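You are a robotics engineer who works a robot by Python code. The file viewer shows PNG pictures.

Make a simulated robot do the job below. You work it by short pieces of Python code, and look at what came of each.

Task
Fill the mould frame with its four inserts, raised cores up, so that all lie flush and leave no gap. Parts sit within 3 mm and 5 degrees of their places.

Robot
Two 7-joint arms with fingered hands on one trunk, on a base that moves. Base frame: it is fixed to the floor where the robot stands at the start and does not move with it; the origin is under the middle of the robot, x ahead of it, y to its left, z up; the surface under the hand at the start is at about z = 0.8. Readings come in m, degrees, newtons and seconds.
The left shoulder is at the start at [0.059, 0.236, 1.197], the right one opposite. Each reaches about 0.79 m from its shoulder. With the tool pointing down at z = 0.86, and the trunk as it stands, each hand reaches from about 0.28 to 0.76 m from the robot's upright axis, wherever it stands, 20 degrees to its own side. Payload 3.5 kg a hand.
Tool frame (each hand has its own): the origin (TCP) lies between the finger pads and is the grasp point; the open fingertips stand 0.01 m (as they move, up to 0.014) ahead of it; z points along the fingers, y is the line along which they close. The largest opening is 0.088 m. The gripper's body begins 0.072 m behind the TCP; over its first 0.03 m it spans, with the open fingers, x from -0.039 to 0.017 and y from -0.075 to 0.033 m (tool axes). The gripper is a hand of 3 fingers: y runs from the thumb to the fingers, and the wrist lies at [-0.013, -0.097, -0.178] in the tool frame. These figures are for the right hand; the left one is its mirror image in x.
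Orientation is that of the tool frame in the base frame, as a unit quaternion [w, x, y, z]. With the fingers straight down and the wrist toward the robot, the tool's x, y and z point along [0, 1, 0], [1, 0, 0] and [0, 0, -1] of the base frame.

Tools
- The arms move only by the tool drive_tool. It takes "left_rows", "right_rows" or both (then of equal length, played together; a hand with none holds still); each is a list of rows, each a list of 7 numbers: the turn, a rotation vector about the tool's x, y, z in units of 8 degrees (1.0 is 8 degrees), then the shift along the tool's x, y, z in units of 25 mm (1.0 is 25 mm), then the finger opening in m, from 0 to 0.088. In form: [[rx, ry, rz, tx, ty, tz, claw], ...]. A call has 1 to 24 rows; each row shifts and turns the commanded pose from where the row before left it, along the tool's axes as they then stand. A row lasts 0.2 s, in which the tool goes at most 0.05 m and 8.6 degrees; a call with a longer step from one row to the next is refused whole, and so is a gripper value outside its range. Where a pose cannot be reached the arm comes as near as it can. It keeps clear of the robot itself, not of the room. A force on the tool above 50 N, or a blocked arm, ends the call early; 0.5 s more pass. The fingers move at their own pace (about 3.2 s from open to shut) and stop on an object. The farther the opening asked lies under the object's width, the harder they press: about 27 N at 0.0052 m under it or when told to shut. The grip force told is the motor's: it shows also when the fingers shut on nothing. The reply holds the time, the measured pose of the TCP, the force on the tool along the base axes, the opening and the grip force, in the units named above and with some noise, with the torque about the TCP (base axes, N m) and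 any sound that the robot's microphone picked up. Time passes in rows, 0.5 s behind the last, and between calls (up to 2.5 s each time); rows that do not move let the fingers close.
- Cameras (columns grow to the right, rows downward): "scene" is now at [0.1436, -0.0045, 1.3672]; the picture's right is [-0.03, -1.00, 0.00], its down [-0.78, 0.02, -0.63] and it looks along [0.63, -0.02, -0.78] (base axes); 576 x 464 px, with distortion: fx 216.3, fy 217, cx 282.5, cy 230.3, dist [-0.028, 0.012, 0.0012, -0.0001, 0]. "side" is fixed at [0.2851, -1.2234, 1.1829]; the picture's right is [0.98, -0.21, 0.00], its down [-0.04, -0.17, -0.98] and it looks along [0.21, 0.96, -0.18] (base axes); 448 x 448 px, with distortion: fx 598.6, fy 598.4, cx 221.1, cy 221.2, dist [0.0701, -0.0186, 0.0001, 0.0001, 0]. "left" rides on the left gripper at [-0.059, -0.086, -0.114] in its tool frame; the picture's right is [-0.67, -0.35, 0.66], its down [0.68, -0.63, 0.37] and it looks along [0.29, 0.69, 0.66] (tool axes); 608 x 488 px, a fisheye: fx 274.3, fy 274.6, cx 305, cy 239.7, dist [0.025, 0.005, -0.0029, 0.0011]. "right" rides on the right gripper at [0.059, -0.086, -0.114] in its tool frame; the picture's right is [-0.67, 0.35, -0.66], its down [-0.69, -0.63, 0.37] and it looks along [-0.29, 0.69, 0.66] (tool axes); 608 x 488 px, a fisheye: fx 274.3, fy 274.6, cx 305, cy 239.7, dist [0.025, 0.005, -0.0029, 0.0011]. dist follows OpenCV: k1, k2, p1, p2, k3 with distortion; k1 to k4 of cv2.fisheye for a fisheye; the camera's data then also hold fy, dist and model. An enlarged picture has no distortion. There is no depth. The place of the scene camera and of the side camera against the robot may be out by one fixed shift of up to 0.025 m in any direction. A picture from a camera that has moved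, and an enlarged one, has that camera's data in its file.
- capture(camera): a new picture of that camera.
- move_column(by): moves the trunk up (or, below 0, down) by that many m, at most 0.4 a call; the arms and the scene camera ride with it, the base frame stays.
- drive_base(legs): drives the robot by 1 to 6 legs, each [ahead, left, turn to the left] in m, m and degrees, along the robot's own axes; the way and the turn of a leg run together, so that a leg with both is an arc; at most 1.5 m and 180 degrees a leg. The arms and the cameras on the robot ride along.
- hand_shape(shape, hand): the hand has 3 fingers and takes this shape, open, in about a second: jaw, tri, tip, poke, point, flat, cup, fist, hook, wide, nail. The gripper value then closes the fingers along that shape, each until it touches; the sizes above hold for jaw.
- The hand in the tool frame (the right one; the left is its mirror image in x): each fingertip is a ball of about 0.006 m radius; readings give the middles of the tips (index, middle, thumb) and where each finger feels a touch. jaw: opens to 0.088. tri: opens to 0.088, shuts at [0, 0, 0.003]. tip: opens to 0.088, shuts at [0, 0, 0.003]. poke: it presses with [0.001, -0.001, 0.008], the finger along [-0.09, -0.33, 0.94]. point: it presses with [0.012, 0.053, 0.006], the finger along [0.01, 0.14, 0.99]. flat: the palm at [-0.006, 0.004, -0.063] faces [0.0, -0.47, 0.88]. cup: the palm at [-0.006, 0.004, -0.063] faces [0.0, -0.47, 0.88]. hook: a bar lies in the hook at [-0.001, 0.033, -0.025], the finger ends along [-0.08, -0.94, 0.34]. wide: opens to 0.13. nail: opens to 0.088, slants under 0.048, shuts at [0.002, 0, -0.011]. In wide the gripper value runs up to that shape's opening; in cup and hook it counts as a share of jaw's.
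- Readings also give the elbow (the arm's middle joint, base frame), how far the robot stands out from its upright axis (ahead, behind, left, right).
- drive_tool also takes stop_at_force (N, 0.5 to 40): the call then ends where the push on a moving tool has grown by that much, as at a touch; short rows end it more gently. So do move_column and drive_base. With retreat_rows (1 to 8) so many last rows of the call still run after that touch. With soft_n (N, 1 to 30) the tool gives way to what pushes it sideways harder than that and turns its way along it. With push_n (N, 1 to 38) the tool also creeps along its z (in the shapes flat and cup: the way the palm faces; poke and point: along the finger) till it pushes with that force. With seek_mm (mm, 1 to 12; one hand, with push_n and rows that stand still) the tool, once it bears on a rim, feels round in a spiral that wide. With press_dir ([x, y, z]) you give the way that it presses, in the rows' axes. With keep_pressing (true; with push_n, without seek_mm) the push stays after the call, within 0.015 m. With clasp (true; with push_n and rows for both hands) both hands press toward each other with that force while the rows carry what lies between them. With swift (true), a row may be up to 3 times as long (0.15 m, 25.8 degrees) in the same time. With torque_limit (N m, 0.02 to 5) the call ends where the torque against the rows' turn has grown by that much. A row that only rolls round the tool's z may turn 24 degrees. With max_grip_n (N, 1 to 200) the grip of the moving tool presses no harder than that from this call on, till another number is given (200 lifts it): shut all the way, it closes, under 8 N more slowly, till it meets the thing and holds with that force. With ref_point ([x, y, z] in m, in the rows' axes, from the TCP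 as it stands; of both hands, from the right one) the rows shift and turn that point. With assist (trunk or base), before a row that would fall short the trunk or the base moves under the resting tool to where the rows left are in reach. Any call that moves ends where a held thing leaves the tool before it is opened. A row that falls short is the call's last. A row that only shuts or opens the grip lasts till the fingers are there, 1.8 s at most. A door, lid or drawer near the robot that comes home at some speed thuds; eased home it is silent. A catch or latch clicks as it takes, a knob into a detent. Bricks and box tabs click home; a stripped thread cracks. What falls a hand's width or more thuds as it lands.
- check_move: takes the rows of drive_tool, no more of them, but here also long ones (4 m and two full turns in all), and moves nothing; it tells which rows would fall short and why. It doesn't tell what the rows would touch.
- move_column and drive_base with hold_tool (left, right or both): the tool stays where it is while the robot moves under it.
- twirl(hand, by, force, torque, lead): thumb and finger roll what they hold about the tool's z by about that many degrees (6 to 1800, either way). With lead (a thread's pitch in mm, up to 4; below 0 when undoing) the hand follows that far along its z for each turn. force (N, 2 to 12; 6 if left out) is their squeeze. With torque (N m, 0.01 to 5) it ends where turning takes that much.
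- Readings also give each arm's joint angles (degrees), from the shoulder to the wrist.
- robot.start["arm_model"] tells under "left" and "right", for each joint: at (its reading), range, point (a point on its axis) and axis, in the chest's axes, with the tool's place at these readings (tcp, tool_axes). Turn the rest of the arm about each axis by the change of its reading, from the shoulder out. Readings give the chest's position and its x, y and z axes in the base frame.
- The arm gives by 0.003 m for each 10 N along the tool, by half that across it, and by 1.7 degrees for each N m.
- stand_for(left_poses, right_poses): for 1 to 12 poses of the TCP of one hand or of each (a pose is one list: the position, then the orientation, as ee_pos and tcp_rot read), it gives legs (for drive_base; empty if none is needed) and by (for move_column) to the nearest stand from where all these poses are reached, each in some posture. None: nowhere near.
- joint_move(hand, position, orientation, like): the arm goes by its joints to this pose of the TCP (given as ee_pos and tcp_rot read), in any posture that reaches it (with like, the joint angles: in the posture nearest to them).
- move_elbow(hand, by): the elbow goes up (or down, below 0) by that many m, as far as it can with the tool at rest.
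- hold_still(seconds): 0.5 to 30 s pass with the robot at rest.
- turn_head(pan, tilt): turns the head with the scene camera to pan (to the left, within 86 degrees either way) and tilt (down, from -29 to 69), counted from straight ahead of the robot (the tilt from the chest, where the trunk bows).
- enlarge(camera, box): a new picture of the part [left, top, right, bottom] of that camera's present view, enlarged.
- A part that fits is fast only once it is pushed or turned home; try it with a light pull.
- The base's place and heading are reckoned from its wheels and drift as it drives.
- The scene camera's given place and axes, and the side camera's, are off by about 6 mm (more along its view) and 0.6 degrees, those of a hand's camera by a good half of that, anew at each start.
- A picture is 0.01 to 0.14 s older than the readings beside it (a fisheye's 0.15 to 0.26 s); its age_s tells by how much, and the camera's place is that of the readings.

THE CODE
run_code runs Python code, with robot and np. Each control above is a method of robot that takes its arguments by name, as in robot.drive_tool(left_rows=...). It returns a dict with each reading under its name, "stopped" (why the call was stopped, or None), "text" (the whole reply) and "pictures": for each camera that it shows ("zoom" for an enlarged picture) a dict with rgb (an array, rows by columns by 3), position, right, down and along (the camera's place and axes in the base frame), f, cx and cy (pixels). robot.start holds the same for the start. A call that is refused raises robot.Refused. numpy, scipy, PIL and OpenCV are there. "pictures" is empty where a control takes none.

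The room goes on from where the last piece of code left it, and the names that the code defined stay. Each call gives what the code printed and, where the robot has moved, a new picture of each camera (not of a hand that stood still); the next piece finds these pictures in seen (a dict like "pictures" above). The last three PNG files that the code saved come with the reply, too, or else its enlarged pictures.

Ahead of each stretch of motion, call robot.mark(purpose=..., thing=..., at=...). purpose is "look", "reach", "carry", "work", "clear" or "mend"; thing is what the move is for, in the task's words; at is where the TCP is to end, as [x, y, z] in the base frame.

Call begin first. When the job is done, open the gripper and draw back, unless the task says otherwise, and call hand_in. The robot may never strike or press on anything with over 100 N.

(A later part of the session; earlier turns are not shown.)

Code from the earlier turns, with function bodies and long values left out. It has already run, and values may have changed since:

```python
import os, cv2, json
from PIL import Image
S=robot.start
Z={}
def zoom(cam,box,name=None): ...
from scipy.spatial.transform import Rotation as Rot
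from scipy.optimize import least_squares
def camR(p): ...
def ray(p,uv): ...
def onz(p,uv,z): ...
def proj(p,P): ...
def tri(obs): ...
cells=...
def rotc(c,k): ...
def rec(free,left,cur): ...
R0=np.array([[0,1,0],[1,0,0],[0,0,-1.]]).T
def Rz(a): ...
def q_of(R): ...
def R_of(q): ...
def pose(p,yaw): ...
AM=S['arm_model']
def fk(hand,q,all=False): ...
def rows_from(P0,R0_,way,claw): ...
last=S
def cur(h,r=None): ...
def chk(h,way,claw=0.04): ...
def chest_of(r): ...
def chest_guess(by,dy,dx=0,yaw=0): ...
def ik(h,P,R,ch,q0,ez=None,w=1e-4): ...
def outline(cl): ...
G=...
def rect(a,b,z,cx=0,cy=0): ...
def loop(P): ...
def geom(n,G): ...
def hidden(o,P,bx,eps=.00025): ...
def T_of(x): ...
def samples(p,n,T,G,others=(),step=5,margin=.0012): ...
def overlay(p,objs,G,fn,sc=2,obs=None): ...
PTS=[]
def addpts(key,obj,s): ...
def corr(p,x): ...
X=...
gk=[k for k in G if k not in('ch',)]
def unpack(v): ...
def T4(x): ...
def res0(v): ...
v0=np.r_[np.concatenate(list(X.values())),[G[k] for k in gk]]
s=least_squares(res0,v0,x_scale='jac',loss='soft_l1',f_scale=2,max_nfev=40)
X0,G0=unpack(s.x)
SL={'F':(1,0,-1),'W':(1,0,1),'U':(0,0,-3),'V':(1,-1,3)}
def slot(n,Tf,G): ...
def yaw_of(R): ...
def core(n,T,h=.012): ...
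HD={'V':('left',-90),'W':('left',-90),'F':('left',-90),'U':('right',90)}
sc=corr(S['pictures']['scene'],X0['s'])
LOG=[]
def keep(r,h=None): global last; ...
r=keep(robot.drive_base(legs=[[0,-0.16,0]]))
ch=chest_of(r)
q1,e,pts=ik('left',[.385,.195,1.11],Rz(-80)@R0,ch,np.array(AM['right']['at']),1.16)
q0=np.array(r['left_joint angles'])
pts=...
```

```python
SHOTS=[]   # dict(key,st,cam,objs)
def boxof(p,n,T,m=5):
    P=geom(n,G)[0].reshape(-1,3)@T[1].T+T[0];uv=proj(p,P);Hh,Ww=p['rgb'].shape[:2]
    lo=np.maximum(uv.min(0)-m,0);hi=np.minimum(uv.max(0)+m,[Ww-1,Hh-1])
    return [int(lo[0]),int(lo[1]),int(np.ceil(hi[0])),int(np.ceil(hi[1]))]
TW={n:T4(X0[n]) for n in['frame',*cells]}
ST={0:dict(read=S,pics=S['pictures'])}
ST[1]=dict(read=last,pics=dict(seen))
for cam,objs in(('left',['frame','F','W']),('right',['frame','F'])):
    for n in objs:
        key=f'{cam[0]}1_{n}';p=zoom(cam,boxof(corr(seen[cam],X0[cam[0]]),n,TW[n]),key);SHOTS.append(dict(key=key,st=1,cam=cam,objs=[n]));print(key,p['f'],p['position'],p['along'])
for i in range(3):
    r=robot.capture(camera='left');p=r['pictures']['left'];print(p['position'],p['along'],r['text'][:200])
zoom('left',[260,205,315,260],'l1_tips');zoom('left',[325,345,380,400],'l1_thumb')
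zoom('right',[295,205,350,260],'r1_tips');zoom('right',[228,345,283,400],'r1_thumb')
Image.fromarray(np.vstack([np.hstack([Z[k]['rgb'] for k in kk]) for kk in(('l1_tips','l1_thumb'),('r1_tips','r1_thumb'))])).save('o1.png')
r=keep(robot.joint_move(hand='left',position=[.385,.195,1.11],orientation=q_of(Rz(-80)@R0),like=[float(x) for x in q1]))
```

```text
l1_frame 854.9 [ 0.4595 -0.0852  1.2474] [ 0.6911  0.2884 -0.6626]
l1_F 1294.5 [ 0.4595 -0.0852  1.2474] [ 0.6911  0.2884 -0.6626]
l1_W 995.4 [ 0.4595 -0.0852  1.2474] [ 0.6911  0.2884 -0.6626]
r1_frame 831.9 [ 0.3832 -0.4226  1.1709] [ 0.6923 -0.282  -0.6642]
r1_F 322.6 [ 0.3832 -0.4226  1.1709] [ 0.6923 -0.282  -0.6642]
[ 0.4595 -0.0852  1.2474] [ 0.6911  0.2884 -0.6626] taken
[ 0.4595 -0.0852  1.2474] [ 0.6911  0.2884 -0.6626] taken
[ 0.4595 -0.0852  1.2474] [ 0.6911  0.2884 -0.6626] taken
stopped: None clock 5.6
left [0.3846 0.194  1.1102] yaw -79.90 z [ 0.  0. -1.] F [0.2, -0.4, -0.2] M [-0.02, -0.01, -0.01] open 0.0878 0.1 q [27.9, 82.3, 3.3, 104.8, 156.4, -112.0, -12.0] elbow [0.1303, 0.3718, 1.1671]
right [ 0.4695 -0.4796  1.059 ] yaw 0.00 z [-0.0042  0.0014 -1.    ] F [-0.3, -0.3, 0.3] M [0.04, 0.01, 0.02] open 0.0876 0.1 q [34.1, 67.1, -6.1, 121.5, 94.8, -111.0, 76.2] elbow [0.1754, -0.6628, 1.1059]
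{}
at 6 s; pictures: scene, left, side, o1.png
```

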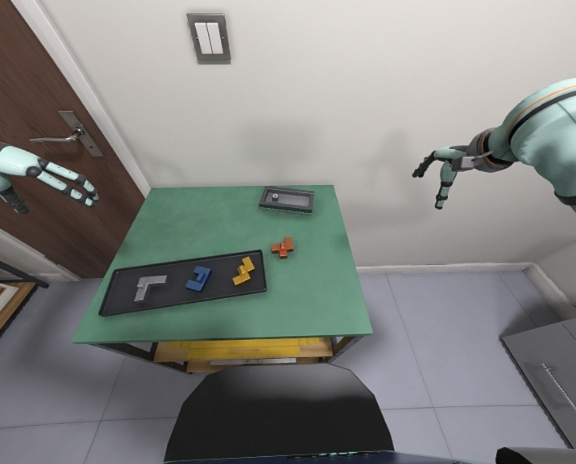

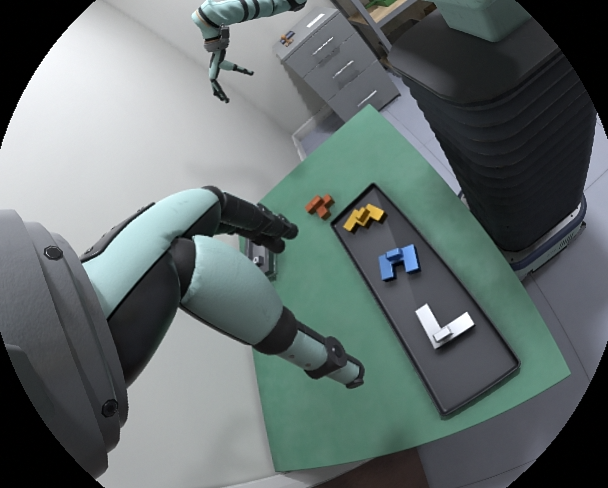

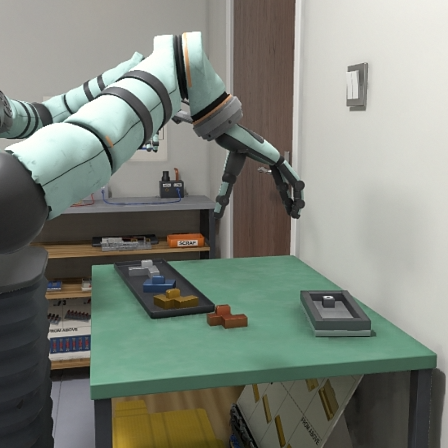

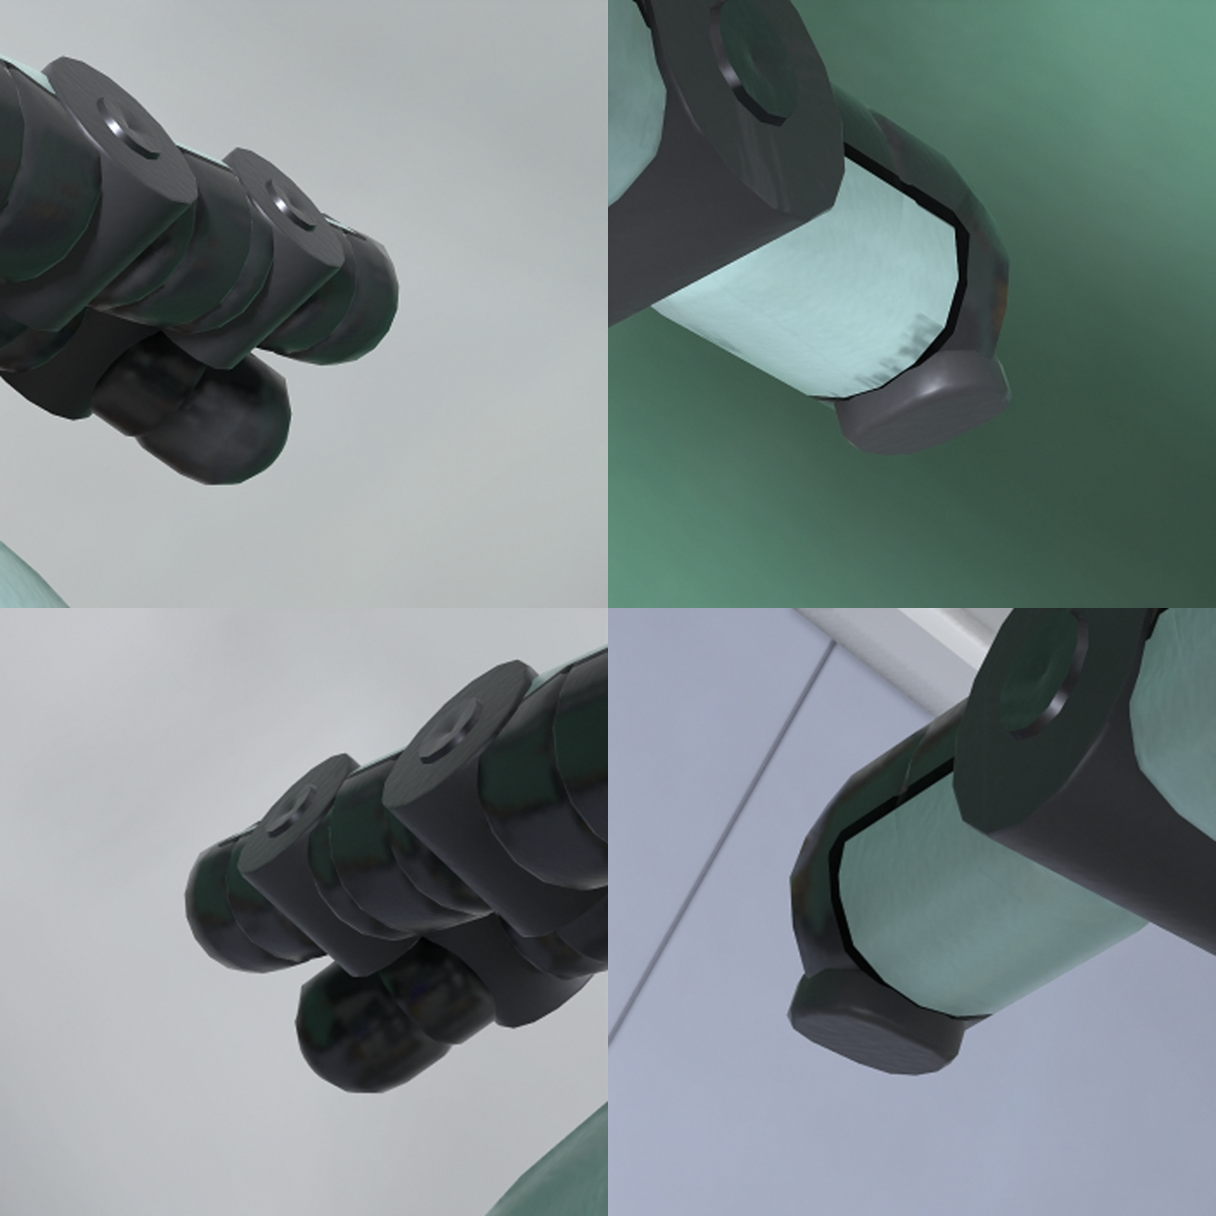

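```python
def station(pics=None):
    k=max(ST)+1;ST[k]=dict(read=last,pics=dict(pics or seen));return k
def shots(st,cam,objs,m=6):
    for n in objs:
        key=f'{cam[0]}{st}_{n}';p=zoom(cam,boxof(corr(ST[st]['pics'][cam],X0[cam[0]]),n,TW[n],m),key);SHOTS.append(dict(key=key,st=st,cam=cam,objs=[n]));print(key,p['f'])
st=station();shots(st,'left',['V','U','W','F'])
for k,s_ in ST.items():
    for h in('left','right'):
        if h in s_['pics']:
            P,R=cur(h,s_['read']);p=s_['pics'][h];print(k,h,R.T@(p['position']-P),(camR(p)@R).ravel())
for k,uv in(('l1_tips',[(345,300),(228,418)]),('r1_tips',[(240,301),(360,418)])):
    print(k,(np.array(uv)-[Z[k]['cx'],Z[k]['cy']])/Z[k]['f'])
r=keep(robot.move_column(by=-0.2));print(r['chest position'],r['chest axes'],r['trunk travel left (down, up)'])
```

```text
l2_V 1537.5
l2_U 2268.1
l2_W 2268.1
l2_F 2268.1
0 left [-0.0578 -0.0854 -0.111 ] [-0.6683 -0.3473  0.6579  0.6861 -0.6295  0.3646  0.2875  0.6951  0.659 ]
0 right [ 0.0606 -0.0881 -0.114 ] [-0.6698  0.3484 -0.6558 -0.6853 -0.6301  0.3652 -0.2859  0.694   0.6607]
1 left [-0.0593 -0.0846 -0.1117] [-0.6688 -0.3462  0.6579  0.6848 -0.6313  0.3639  0.2894  0.6939  0.6593]
1 right [ 0.06   -0.0861 -0.113 ] [-0.67    0.3499 -0.6548 -0.6863 -0.628   0.3668 -0.2829  0.6951  0.6609]
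2 left [-0.0584 -0.0864 -0.1127] [-0.6686 -0.348   0.6572  0.6857 -0.6305  0.3637  0.2878  0.6938  0.6601]
2 right [ 0.0595 -0.0871 -0.1137] [-0.671   0.3474 -0.655  -0.6845 -0.6297  0.3672 -0.2849  0.6948  0.6604]
l1_tips [[-0.0467 -0.0283]
 [-0.0983  0.0238]]
r1_tips [[ 0.0367 -0.0278]
 [ 0.0896  0.0238]]
stopped: None clock 8.6
left [0.3992 0.1941 0.8788] yaw -79.91 z [-0.0778 -0.0049 -0.997 ] F [1.1, -0.2, -0.5] M [0.0, -0.02, 0.0] open 0.0878 0.1 q [3.7, 88.6, 41.0, 114.4, 164.0, -109.3, -11.6] elbow [0.1538, 0.3844, 0.9534]
right [ 0.4685 -0.4796  0.8591] yaw 0.00 z [ 0.  0. -1.] F [0.3, 0.8, 0.8] M [-0.01, 0.02, 0.0] open 0.0876 0.1 q [6.9, 95.8, 34.6, 135.8, 104.3, -90.4, 79.6] elbow [0.1738, -0.6944, 0.9866]
{'the left hand was carried 0.014 m aside': ''}
[0.0894, -0.1572, 0.9661] [[0.9212, 0.001, -0.389], [-0.0012, 1.0, -0.0002], [0.389, 0.0007, 0.9212]] [-0.065, 0.39]
at 9 s; pictures: scene, right, left, side, 110_zoom.png, 111_zoom.png, 112_zoom.png
```

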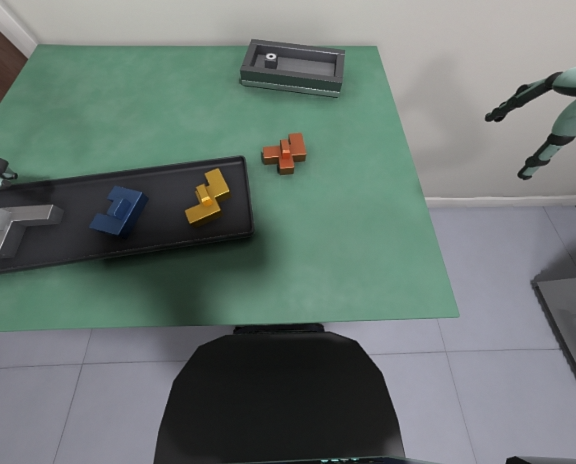

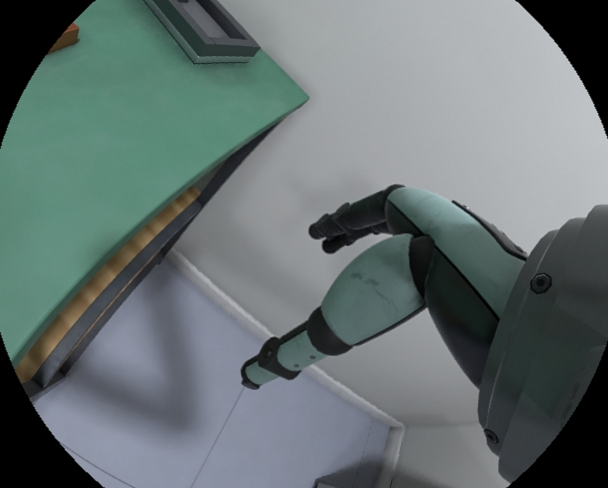

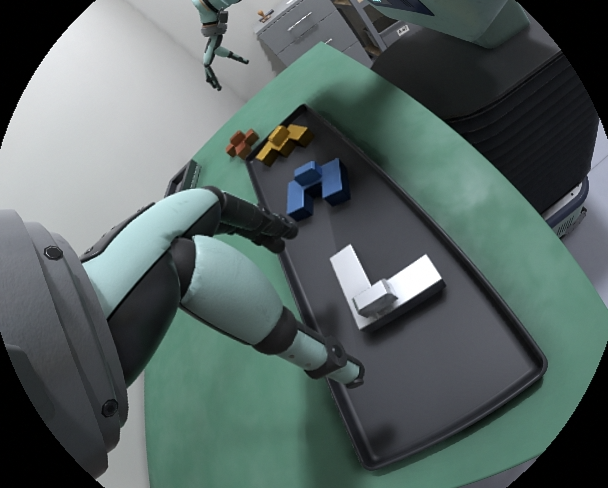

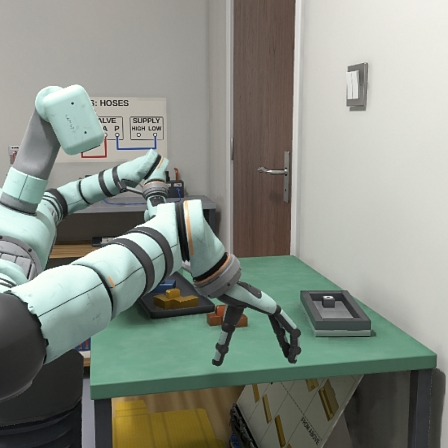

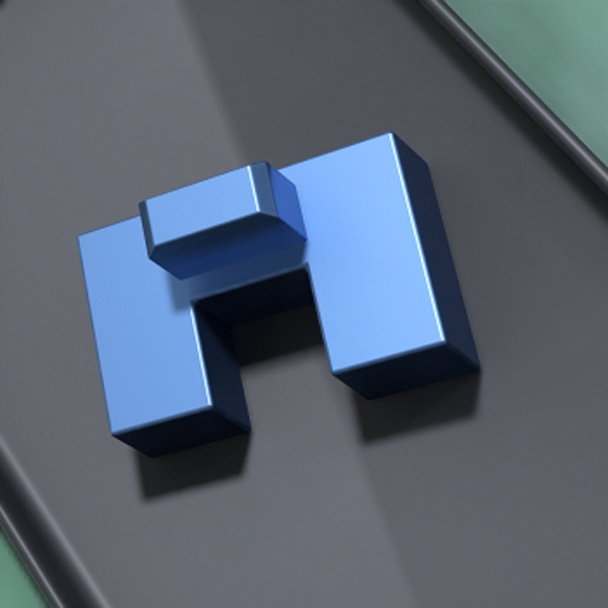

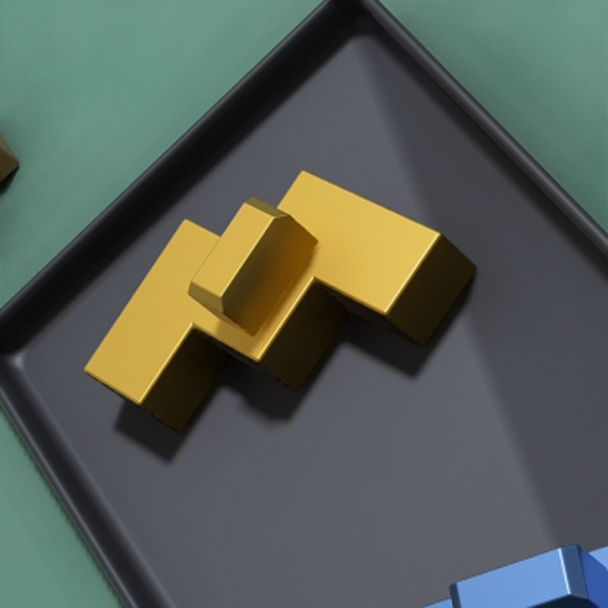

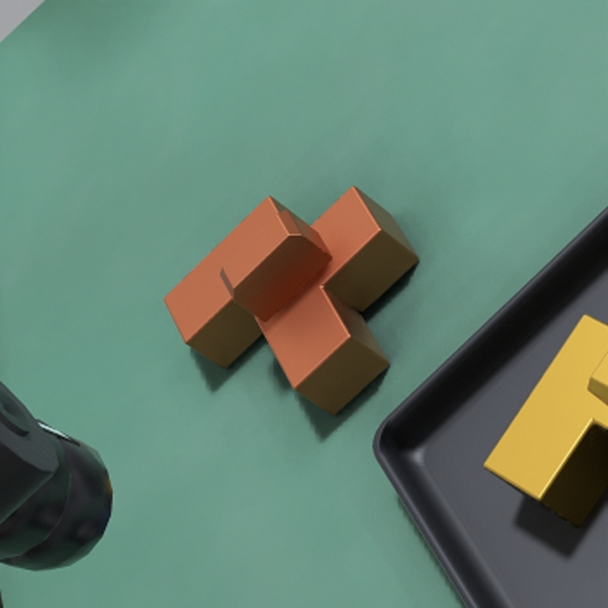

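```python
st=station();shots(st,'left',['V','U','W','F'])
def chest_guess(by,dy=-0.158):
    s=-by/.2
    return np.array([.0018+.0876*s,dy,1.1883-.2222*s]),Rot.from_euler('y',5.7+17.2*s,degrees=True).as_matrix()
for by in(-0.2,-0.16,-0.13):
    ch=chest_guess(by);print('stand',by)
    for n,(h,d) in HD.items():
        for lab,T in(('pick',T4(X0[n])),('place',slot(n,T4(X0['frame']),G))):
            q,e,pts=ik(h,core(n,T),Rz(yaw_of(T[1])+d)@R0,ch,np.array(AM['right']['at']),0.95)
            print(n,h,lab,q.round(0),round(e,4),pts[3].round(3))
ch=chest_of(last)
for ez in(.82,.86,.9,.95,1.0,1.05,1.1,1.15):
    q,e,pts=ik('left',core('V',TW['V']),Rz(-87)@R0,ch,np.array(last['left_joint angles']),ez);print(ez,q.round(0),round(e,4),pts[3])
print(chk('left',[(core('V',TW['V']),-87)]))
```

```text
l3_V 1070.9
l3_U 2063.6
l3_W 2154.0
l3_F 2268.1
stand -0.2
V left pick [ -10.   86.   46.  119.  159. -102.  -29.] 0.0 [0.123 0.387 0.95 ]
V left place [102.  38. -55.  82.  84. -99.  82.] 0.0 [0.447 0.133 0.95 ]
W left pick [ 81.  74. -39. 143. 108. -81.  49.] 0.0 [0.342 0.311 0.95 ]
W left place [105.  29. -54.  71.  81. -98.  79.] 0.0 [0.452 0.085 0.95 ]
F left pick [ 98.  51. -57. 112. 114. -77.  20.] 0.0 [0.425 0.201 0.95 ]
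F left place [107.  22. -54.  67.  78. -99.  81.] 0.0 [0.451 0.048 0.95 ]
U right pick [109.  15. -62. 102.  92. -87.  61.] 0.0 [ 0.444 -0.319  0.95 ]
U right place [ 99.  46. -48.  63. 129. -94. -14.] 0.0 [ 0.435 -0.492  0.95 ]
stand -0.16
V left pick [   2.   79.   28.  118.  151. -104.  -28.] 0.0 [0.121 0.382 0.95 ]
V left place [ 91.  31. -48.  77.  74. -97.  75.] 0.0 [0.425 0.119 0.95 ]
W left pick [ 69.  68. -40. 140.  99. -81.  44.] 0.0 [0.321 0.307 0.95 ]
W left place [ 94.  21. -45.  66.  69. -96.  72.] 0.0 [0.428 0.067 0.95 ]
F left pick [ 86.  45. -54. 108. 108. -79.  15.] 0.0 [0.404 0.195 0.95 ]
F left place [ 96.  14. -44.  61.  65. -97.  73.] 0.0 [0.424 0.029 0.95 ]
U right pick [ 98.  12. -62. 100.  85. -86.  56.] 0.0 [ 0.421 -0.323  0.95 ]
U right place [  88.   35.  -33.   56.  116. -101.  -17.] 0.0 [ 0.42  -0.461  0.95 ]
stand -0.13
V left pick [   7.   73.   19.  115.  145. -106.  -28.] 0.0 [0.119 0.374 0.95 ]
V left place [ 83.  24. -42.  72.  65. -95.  69.] 0.0 [0.404 0.101 0.95 ]
W left pick [ 60.  63. -40. 137.  93. -81.  39.] 0.0 [0.3   0.302 0.95 ]
W left place [ 86.  13. -35.  60.  56. -93.  63.] 0.0 [0.403 0.043 0.95 ]
F left pick [ 78.  41. -52. 104. 104. -80.  11.] 0.0 [0.384 0.188 0.95 ]
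F left place [ 87.   6. -31.  54.  49. -94.  63.] 0.0 [0.396 0.004 0.951]
U right pick [ 89.   9. -62.  97.  80. -85.  50.] 0.0 [ 0.398 -0.326  0.95 ]
U right place [  82.   22.  -10.   48.   98. -110.  -22.] 0.0 [ 0.405 -0.415  0.952]
0.82 [  16.   70.   37.  120.  164. -130.   -2.] 0.0 [0.1613 0.3693 0.8538]
0.86 [  14.   71.   37.  120.  163. -127.   -4.] 0.0 [0.1578 0.3718 0.8601]
0.9 [   5.   78.   39.  120.  160. -115.  -16.] 0.0 [0.1389 0.3827 0.9   ]
0.95 [ -10.   86.   45.  119.  159. -102.  -29.] 0.0 [0.1231 0.3874 0.9499]
1.0 [-32.  93.  59. 118. 160. -91. -40.] 0.0 [0.1146 0.3839 0.9997]
1.05 [-66.  96.  85. 117. 163. -82. -52.] 0.0 [0.1132 0.3736 1.0486]
1.1 [-66.  96.  85. 117. 163. -82. -52.] 0.0 [0.1132 0.3735 1.0488]
1.15 [-66.  96.  85. 117. 163. -82. -52.] 0.0 [0.1132 0.3735 1.0488]
every row is in reach
left fingertips at the last pose, as now bent (base frame): [[0.38, 0.153, 0.832], [0.394, 0.153, 0.831], [0.38, 0.252, 0.834]]
at 9 s; pictures: scene, side, 116_zoom.png, 117_zoom.png, 118_zoom.png
```

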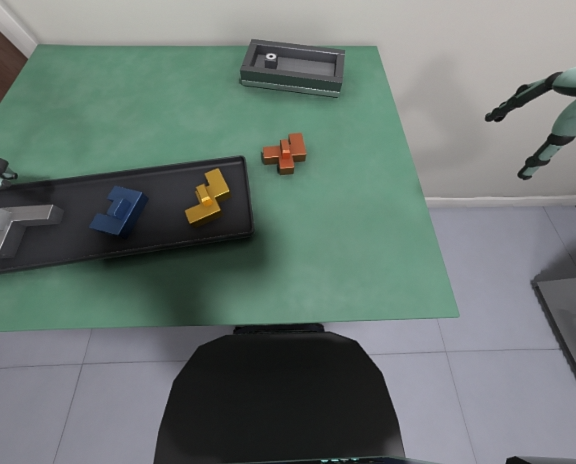

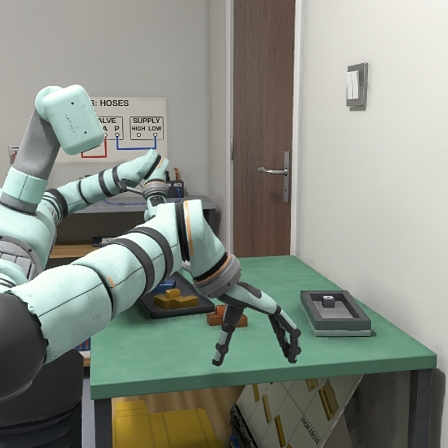

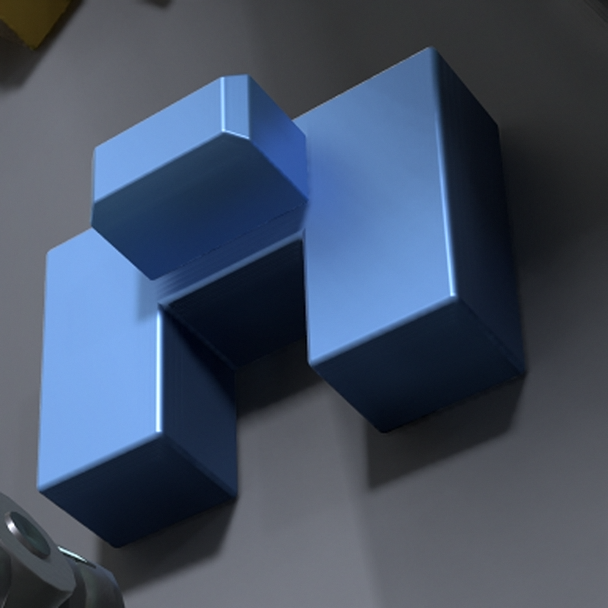

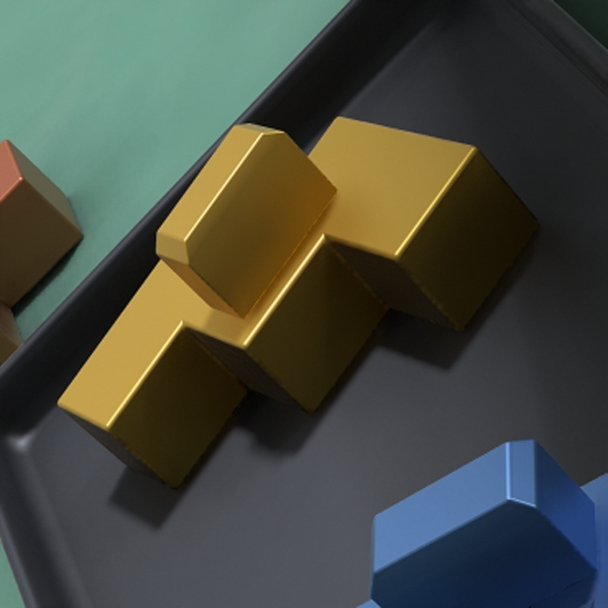

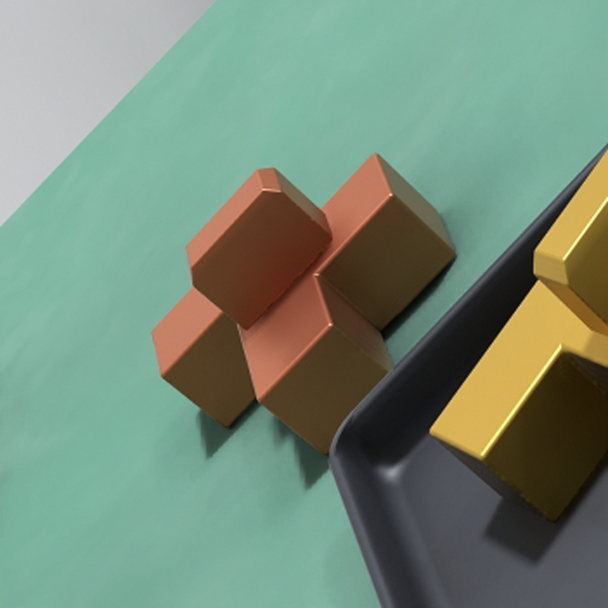

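```python
G.update(cc=.003,fr=.0005,g=.0005,t=.0178,d=.0178,L=.013,Wd=.0058)
WN={}
def inward(n):
    k='frame' if n=='frame' else n[0]
    if k in WN: return WN[k]
    segs,tags,bx=geom(k,G);W=np.zeros((len(segs),3))
    if k!='frame':
      for i,(a,b) in enumerate(segs):
        ax=np.argmax(np.abs(b-a));o=[j for j in range(3) if j!=ax];occ=[]
        if tags[i]=='c1' or (tags[i]=='c2' and ax==1): continue
        for s0 in(-1,1):
            for s1 in(-1,1):
                w=np.zeros(3);w[o]=s0,s1;P=(a+b)/2+w*.0002
                if any((P>lo).all() and (P<hi).all() for lo,hi in bx): occ.append(w)
        if len(occ)==1: W[i]=occ[0]
    WN[k]=W;return W
GR={}
def grads(key):
    if key not in GR:
        im=np.sqrt(Z[key]['rgb'].astype(np.float32)+8)*16
        im=cv2.GaussianBlur(im,(0,0),1.0)
        GR[key]=(cv2.Sobel(im,-1,1,0,ksize=3)/8,cv2.Sobel(im,-1,0,1,ksize=3)/8)
    return GR[key]
def gsample(key,uv,nr):
    gx,gy=grads(key);uv=uv.astype(np.float32)
    f=lambda g:cv2.remap(g,uv[...,0],uv[...,1],cv2.INTER_LINEAR,borderValue=0)
    return np.linalg.norm(f(gx)*nr[0]+f(gy)*nr[1],axis=-1)
MASK={}
def unmasked(key,sm):
    if key not in MASK: return sm
    m=MASK[key];out=[]
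    for i,tag,q,nr in sm:
        ok=m[q[:,1].round().astype(int),q[:,0].round().astype(int)]==0
        if ok.any(): out.append((i,tag,q[ok],nr))
    return out
def coarse(key,sm,R=40):
    g=np.arange(-R,R+1,2.);D=np.stack(np.meshgrid(g,g),-1).reshape(-1,2);sc=np.zeros(len(D))
    for i,tag,q,nr in sm: sc+=np.sqrt(gsample(key,q[None]+D[:,None],nr)).sum(1)
    sc=cv2.GaussianBlur(sc.reshape(len(g),-1),(0,0),1.0).ravel()
    return D[np.argmax(sc)]
def find_edges(key,p,n,T,others=(),k=4,R=0,skip=('i0',),thr=1.2):
    sm=unmasked(key,[s for s in samples(p,n,T,G,others,step=3) if s[1] not in skip]);sh=coarse(key,sm,R) if R else 0;out=[]
    off=np.arange(-k,k+.01,.25)
    for i,tag,q,nr in sm:
        if len(q)<5: continue
        q=q+sh;s=np.linalg.norm(q-q[0],axis=1);L=s[-1];s/=L
        A,B=[x.ravel() for x in np.meshgrid(off,off)];ok=np.abs(A-B)<=max(.5,L*(.05 if R else .025));A,B=A[ok],B[ok]
        o=A[:,None]*(1-s)+B[:,None]*s
        g=np.sqrt(gsample(key,q[None]+o[...,None]*nr,nr));sc=g.mean(1)**2
        j=np.argmax(sc*np.exp(-(A*A+B*B)/(4*k*k)))
        if np.median(g[j])**2<thr or max(abs(A[j]),abs(B[j]))>=k: continue
        w=min(1,np.sqrt(len(q)/25))
        for ss in(.15,.85): out.append((i,*(q[0]+(q[-1]-q[0])*ss+(A[j]*(1-ss)+B[j]*ss)*nr),w))
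    return np.array(out).reshape(-1,4)
def edge_res(p,n,T,g,E,segs=None,raw=False):
    if segs is None: segs=geom(n,g)[0]
    t,R=T;idx=E[:,0].astype(int);a=segs[idx,0];e=segs[idx,1]-a;mid=a+e/2;e=e/np.linalg.norm(e,axis=1,keepdims=True)
    o=R.T@(p['position']-t);d=ray(p,E[:,1:3])@R
    m=np.cross(d,e);m/=np.linalg.norm(m,axis=1,keepdims=True)
    w=inward(n)[idx];r=g['fr'];wd=w*d
    sil=(wd.max(1)>1e-9)&(wd.min(1)<-1e-9);wm=(w*m).sum(1)
    dist=((a-o)*m).sum(1)+np.where(sil,r*(wm-np.sign(wm)),r*wm*.293)
    if raw: return dist
    px=np.linalg.norm(mid-o,axis=1)/min(p['f'],p.get('fmax',1650))
    sig=np.sqrt((.4*px)**2+np.where(sil|(np.abs(w).sum(1)==0),.00007,.0002)**2)
    return dist/sig*E[:,3]
def fit1(key,p,n,T,others=(),R=40,ks=(7,4,3),tilt=2.,**kw):
    t0,R0_=T;x=np.zeros(6)
    mk=lambda x:(t0+x[:3]*.001,cv2.Rodrigues(np.radians(x[3:]))[0]@R0_)
    for it,k in enumerate(ks):
        E=find_edges(key,p,n,mk(x),others,k,R if it==0 else 0,**kw)
        if len(E)<4: return mk(x),E
        s=least_squares(lambda x:np.r_[edge_res(p,n,mk(x),G,E),x/[5,5,5,tilt,tilt,3]],x,loss='soft_l1');x=s.x
    return mk(x),E
def sheet(ims,fn,cols=2):
    h=max(i.shape[0] for i in ims);w=max(i.shape[1] for i in ims);rows=(len(ims)+cols-1)//cols
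    o=np.zeros((rows*h,cols*w,3),np.uint8)
    for k,i in enumerate(ims): o[k//cols*h:k//cols*h+i.shape[0],k%cols*w:k%cols*w+i.shape[1]]=i
    Image.fromarray(o).save(fn)
EO={};ims=[]
for key,n in(('r_or','F'),('r_w','W'),('r_fr','frame'),('l_fr','frame'),('l_v2','V')): SHOTS.append(dict(key=key,st=0,cam={'l':'left','r':'right'}[key[0]],objs=[n]))
for s_ in SHOTS:
    key=s_['key'];n=s_['objs'][0];p=corr(Z[key],X0[key[0]])
    T,E=fit1(key,p,n,TW[n]);EO[key,n]=E
    print(key,len(E),(T[0]-TW[n][0])*1000,Rot.from_matrix(T[1]@TW[n][1].T).as_rotvec(degrees=True),np.median(np.abs(edge_res(p,n,T,G,E,raw=True)))*1000)
    ims.append(overlay(p,[(n,T)],G,None,1,E[:,1:3]))
sheet(ims[:6],'o1.png',3);sheet(ims[6:12],'o2.png',3);sheet(ims[12:],'o3.png',3)
```

```text
l1_frame 36 [-1.1418 -2.4375  2.3421] [0.1222 0.0892 0.1278] 0.13224083508520112
l1_F 54 [-0.4461 -2.2997  0.7053] [ 0.542  -1.5069 -0.0895] 0.09382552133500711
l1_W 42 [-0.7396 -1.918  -1.0167] [ 2.7494  1.8501 -0.3132] 0.18292147248906337
r1_frame 38 [ 0.2306 -2.0364 -1.0154] [0.0469 0.1304 0.1441] 0.10373797360740955
r1_F 56 [ 0.0942 -2.5559 -0.0244] [ 0.6644 -0.1679  0.0409] 0.12989190167304662
l2_V 42 [ 2.1306 -1.6579  2.7168] [ 0.066   0.2812 -0.1636] 0.08963254721941638
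l2_U 56 [ 1.9069 -1.2767  3.1875] [ 0.1129  0.086  -0.063 ] 0.10035282676424051
l2_W 64 [ 2.0799 -1.1766  3.3872] [-0.125   0.3007 -0.4661] 0.1488173481616522
l2_F 64 [1.2543 0.5993 5.036 ] [ 0.1458 -0.0184 -0.062 ] 0.07297247688174169
l3_V 44 [ 1.4586 -2.2423  2.1468] [ 0.1457  0.0694 -0.3295] 0.07047622666866385
l3_U 54 [ 0.9039 -1.4982  2.4855] [-0.7582 -0.0563 -0.514 ] 0.12290976831776247
l3_W 66 [ 0.4313 -0.0376  3.2368] [-0.0066 -0.4178 -0.526 ] 0.1523345785126537
l3_F 62 [-0.0566 -0.2947  2.8865] [-0.2757 -0.1454 -0.3078] 0.11246061425821766
r_or 64 [-0.5894 -0.558   2.1961] [0.7508 0.0615 0.241 ] 0.0813873993725048
r_w 40 [-0.4434 -1.4492  3.2402] [ 0.3822 -0.1209 -0.0585] 0.12682896121650938
r_fr 40 [-0.3501  0.1452  0.5814] [0.1341 0.0361 0.15  ] 0.09080584858200957
l_fr 30 [-0.4078  0.7334  1.7504] [0.2838 0.0736 0.2031] 0.1539128937505796
l_v2 48 [ 0.2477 -0.1667  1.3738] [ 0.4667 -0.1118  0.0237] 0.1048355495813323
at 9 s; pictures: o1.png, o2.png, o3.png
```

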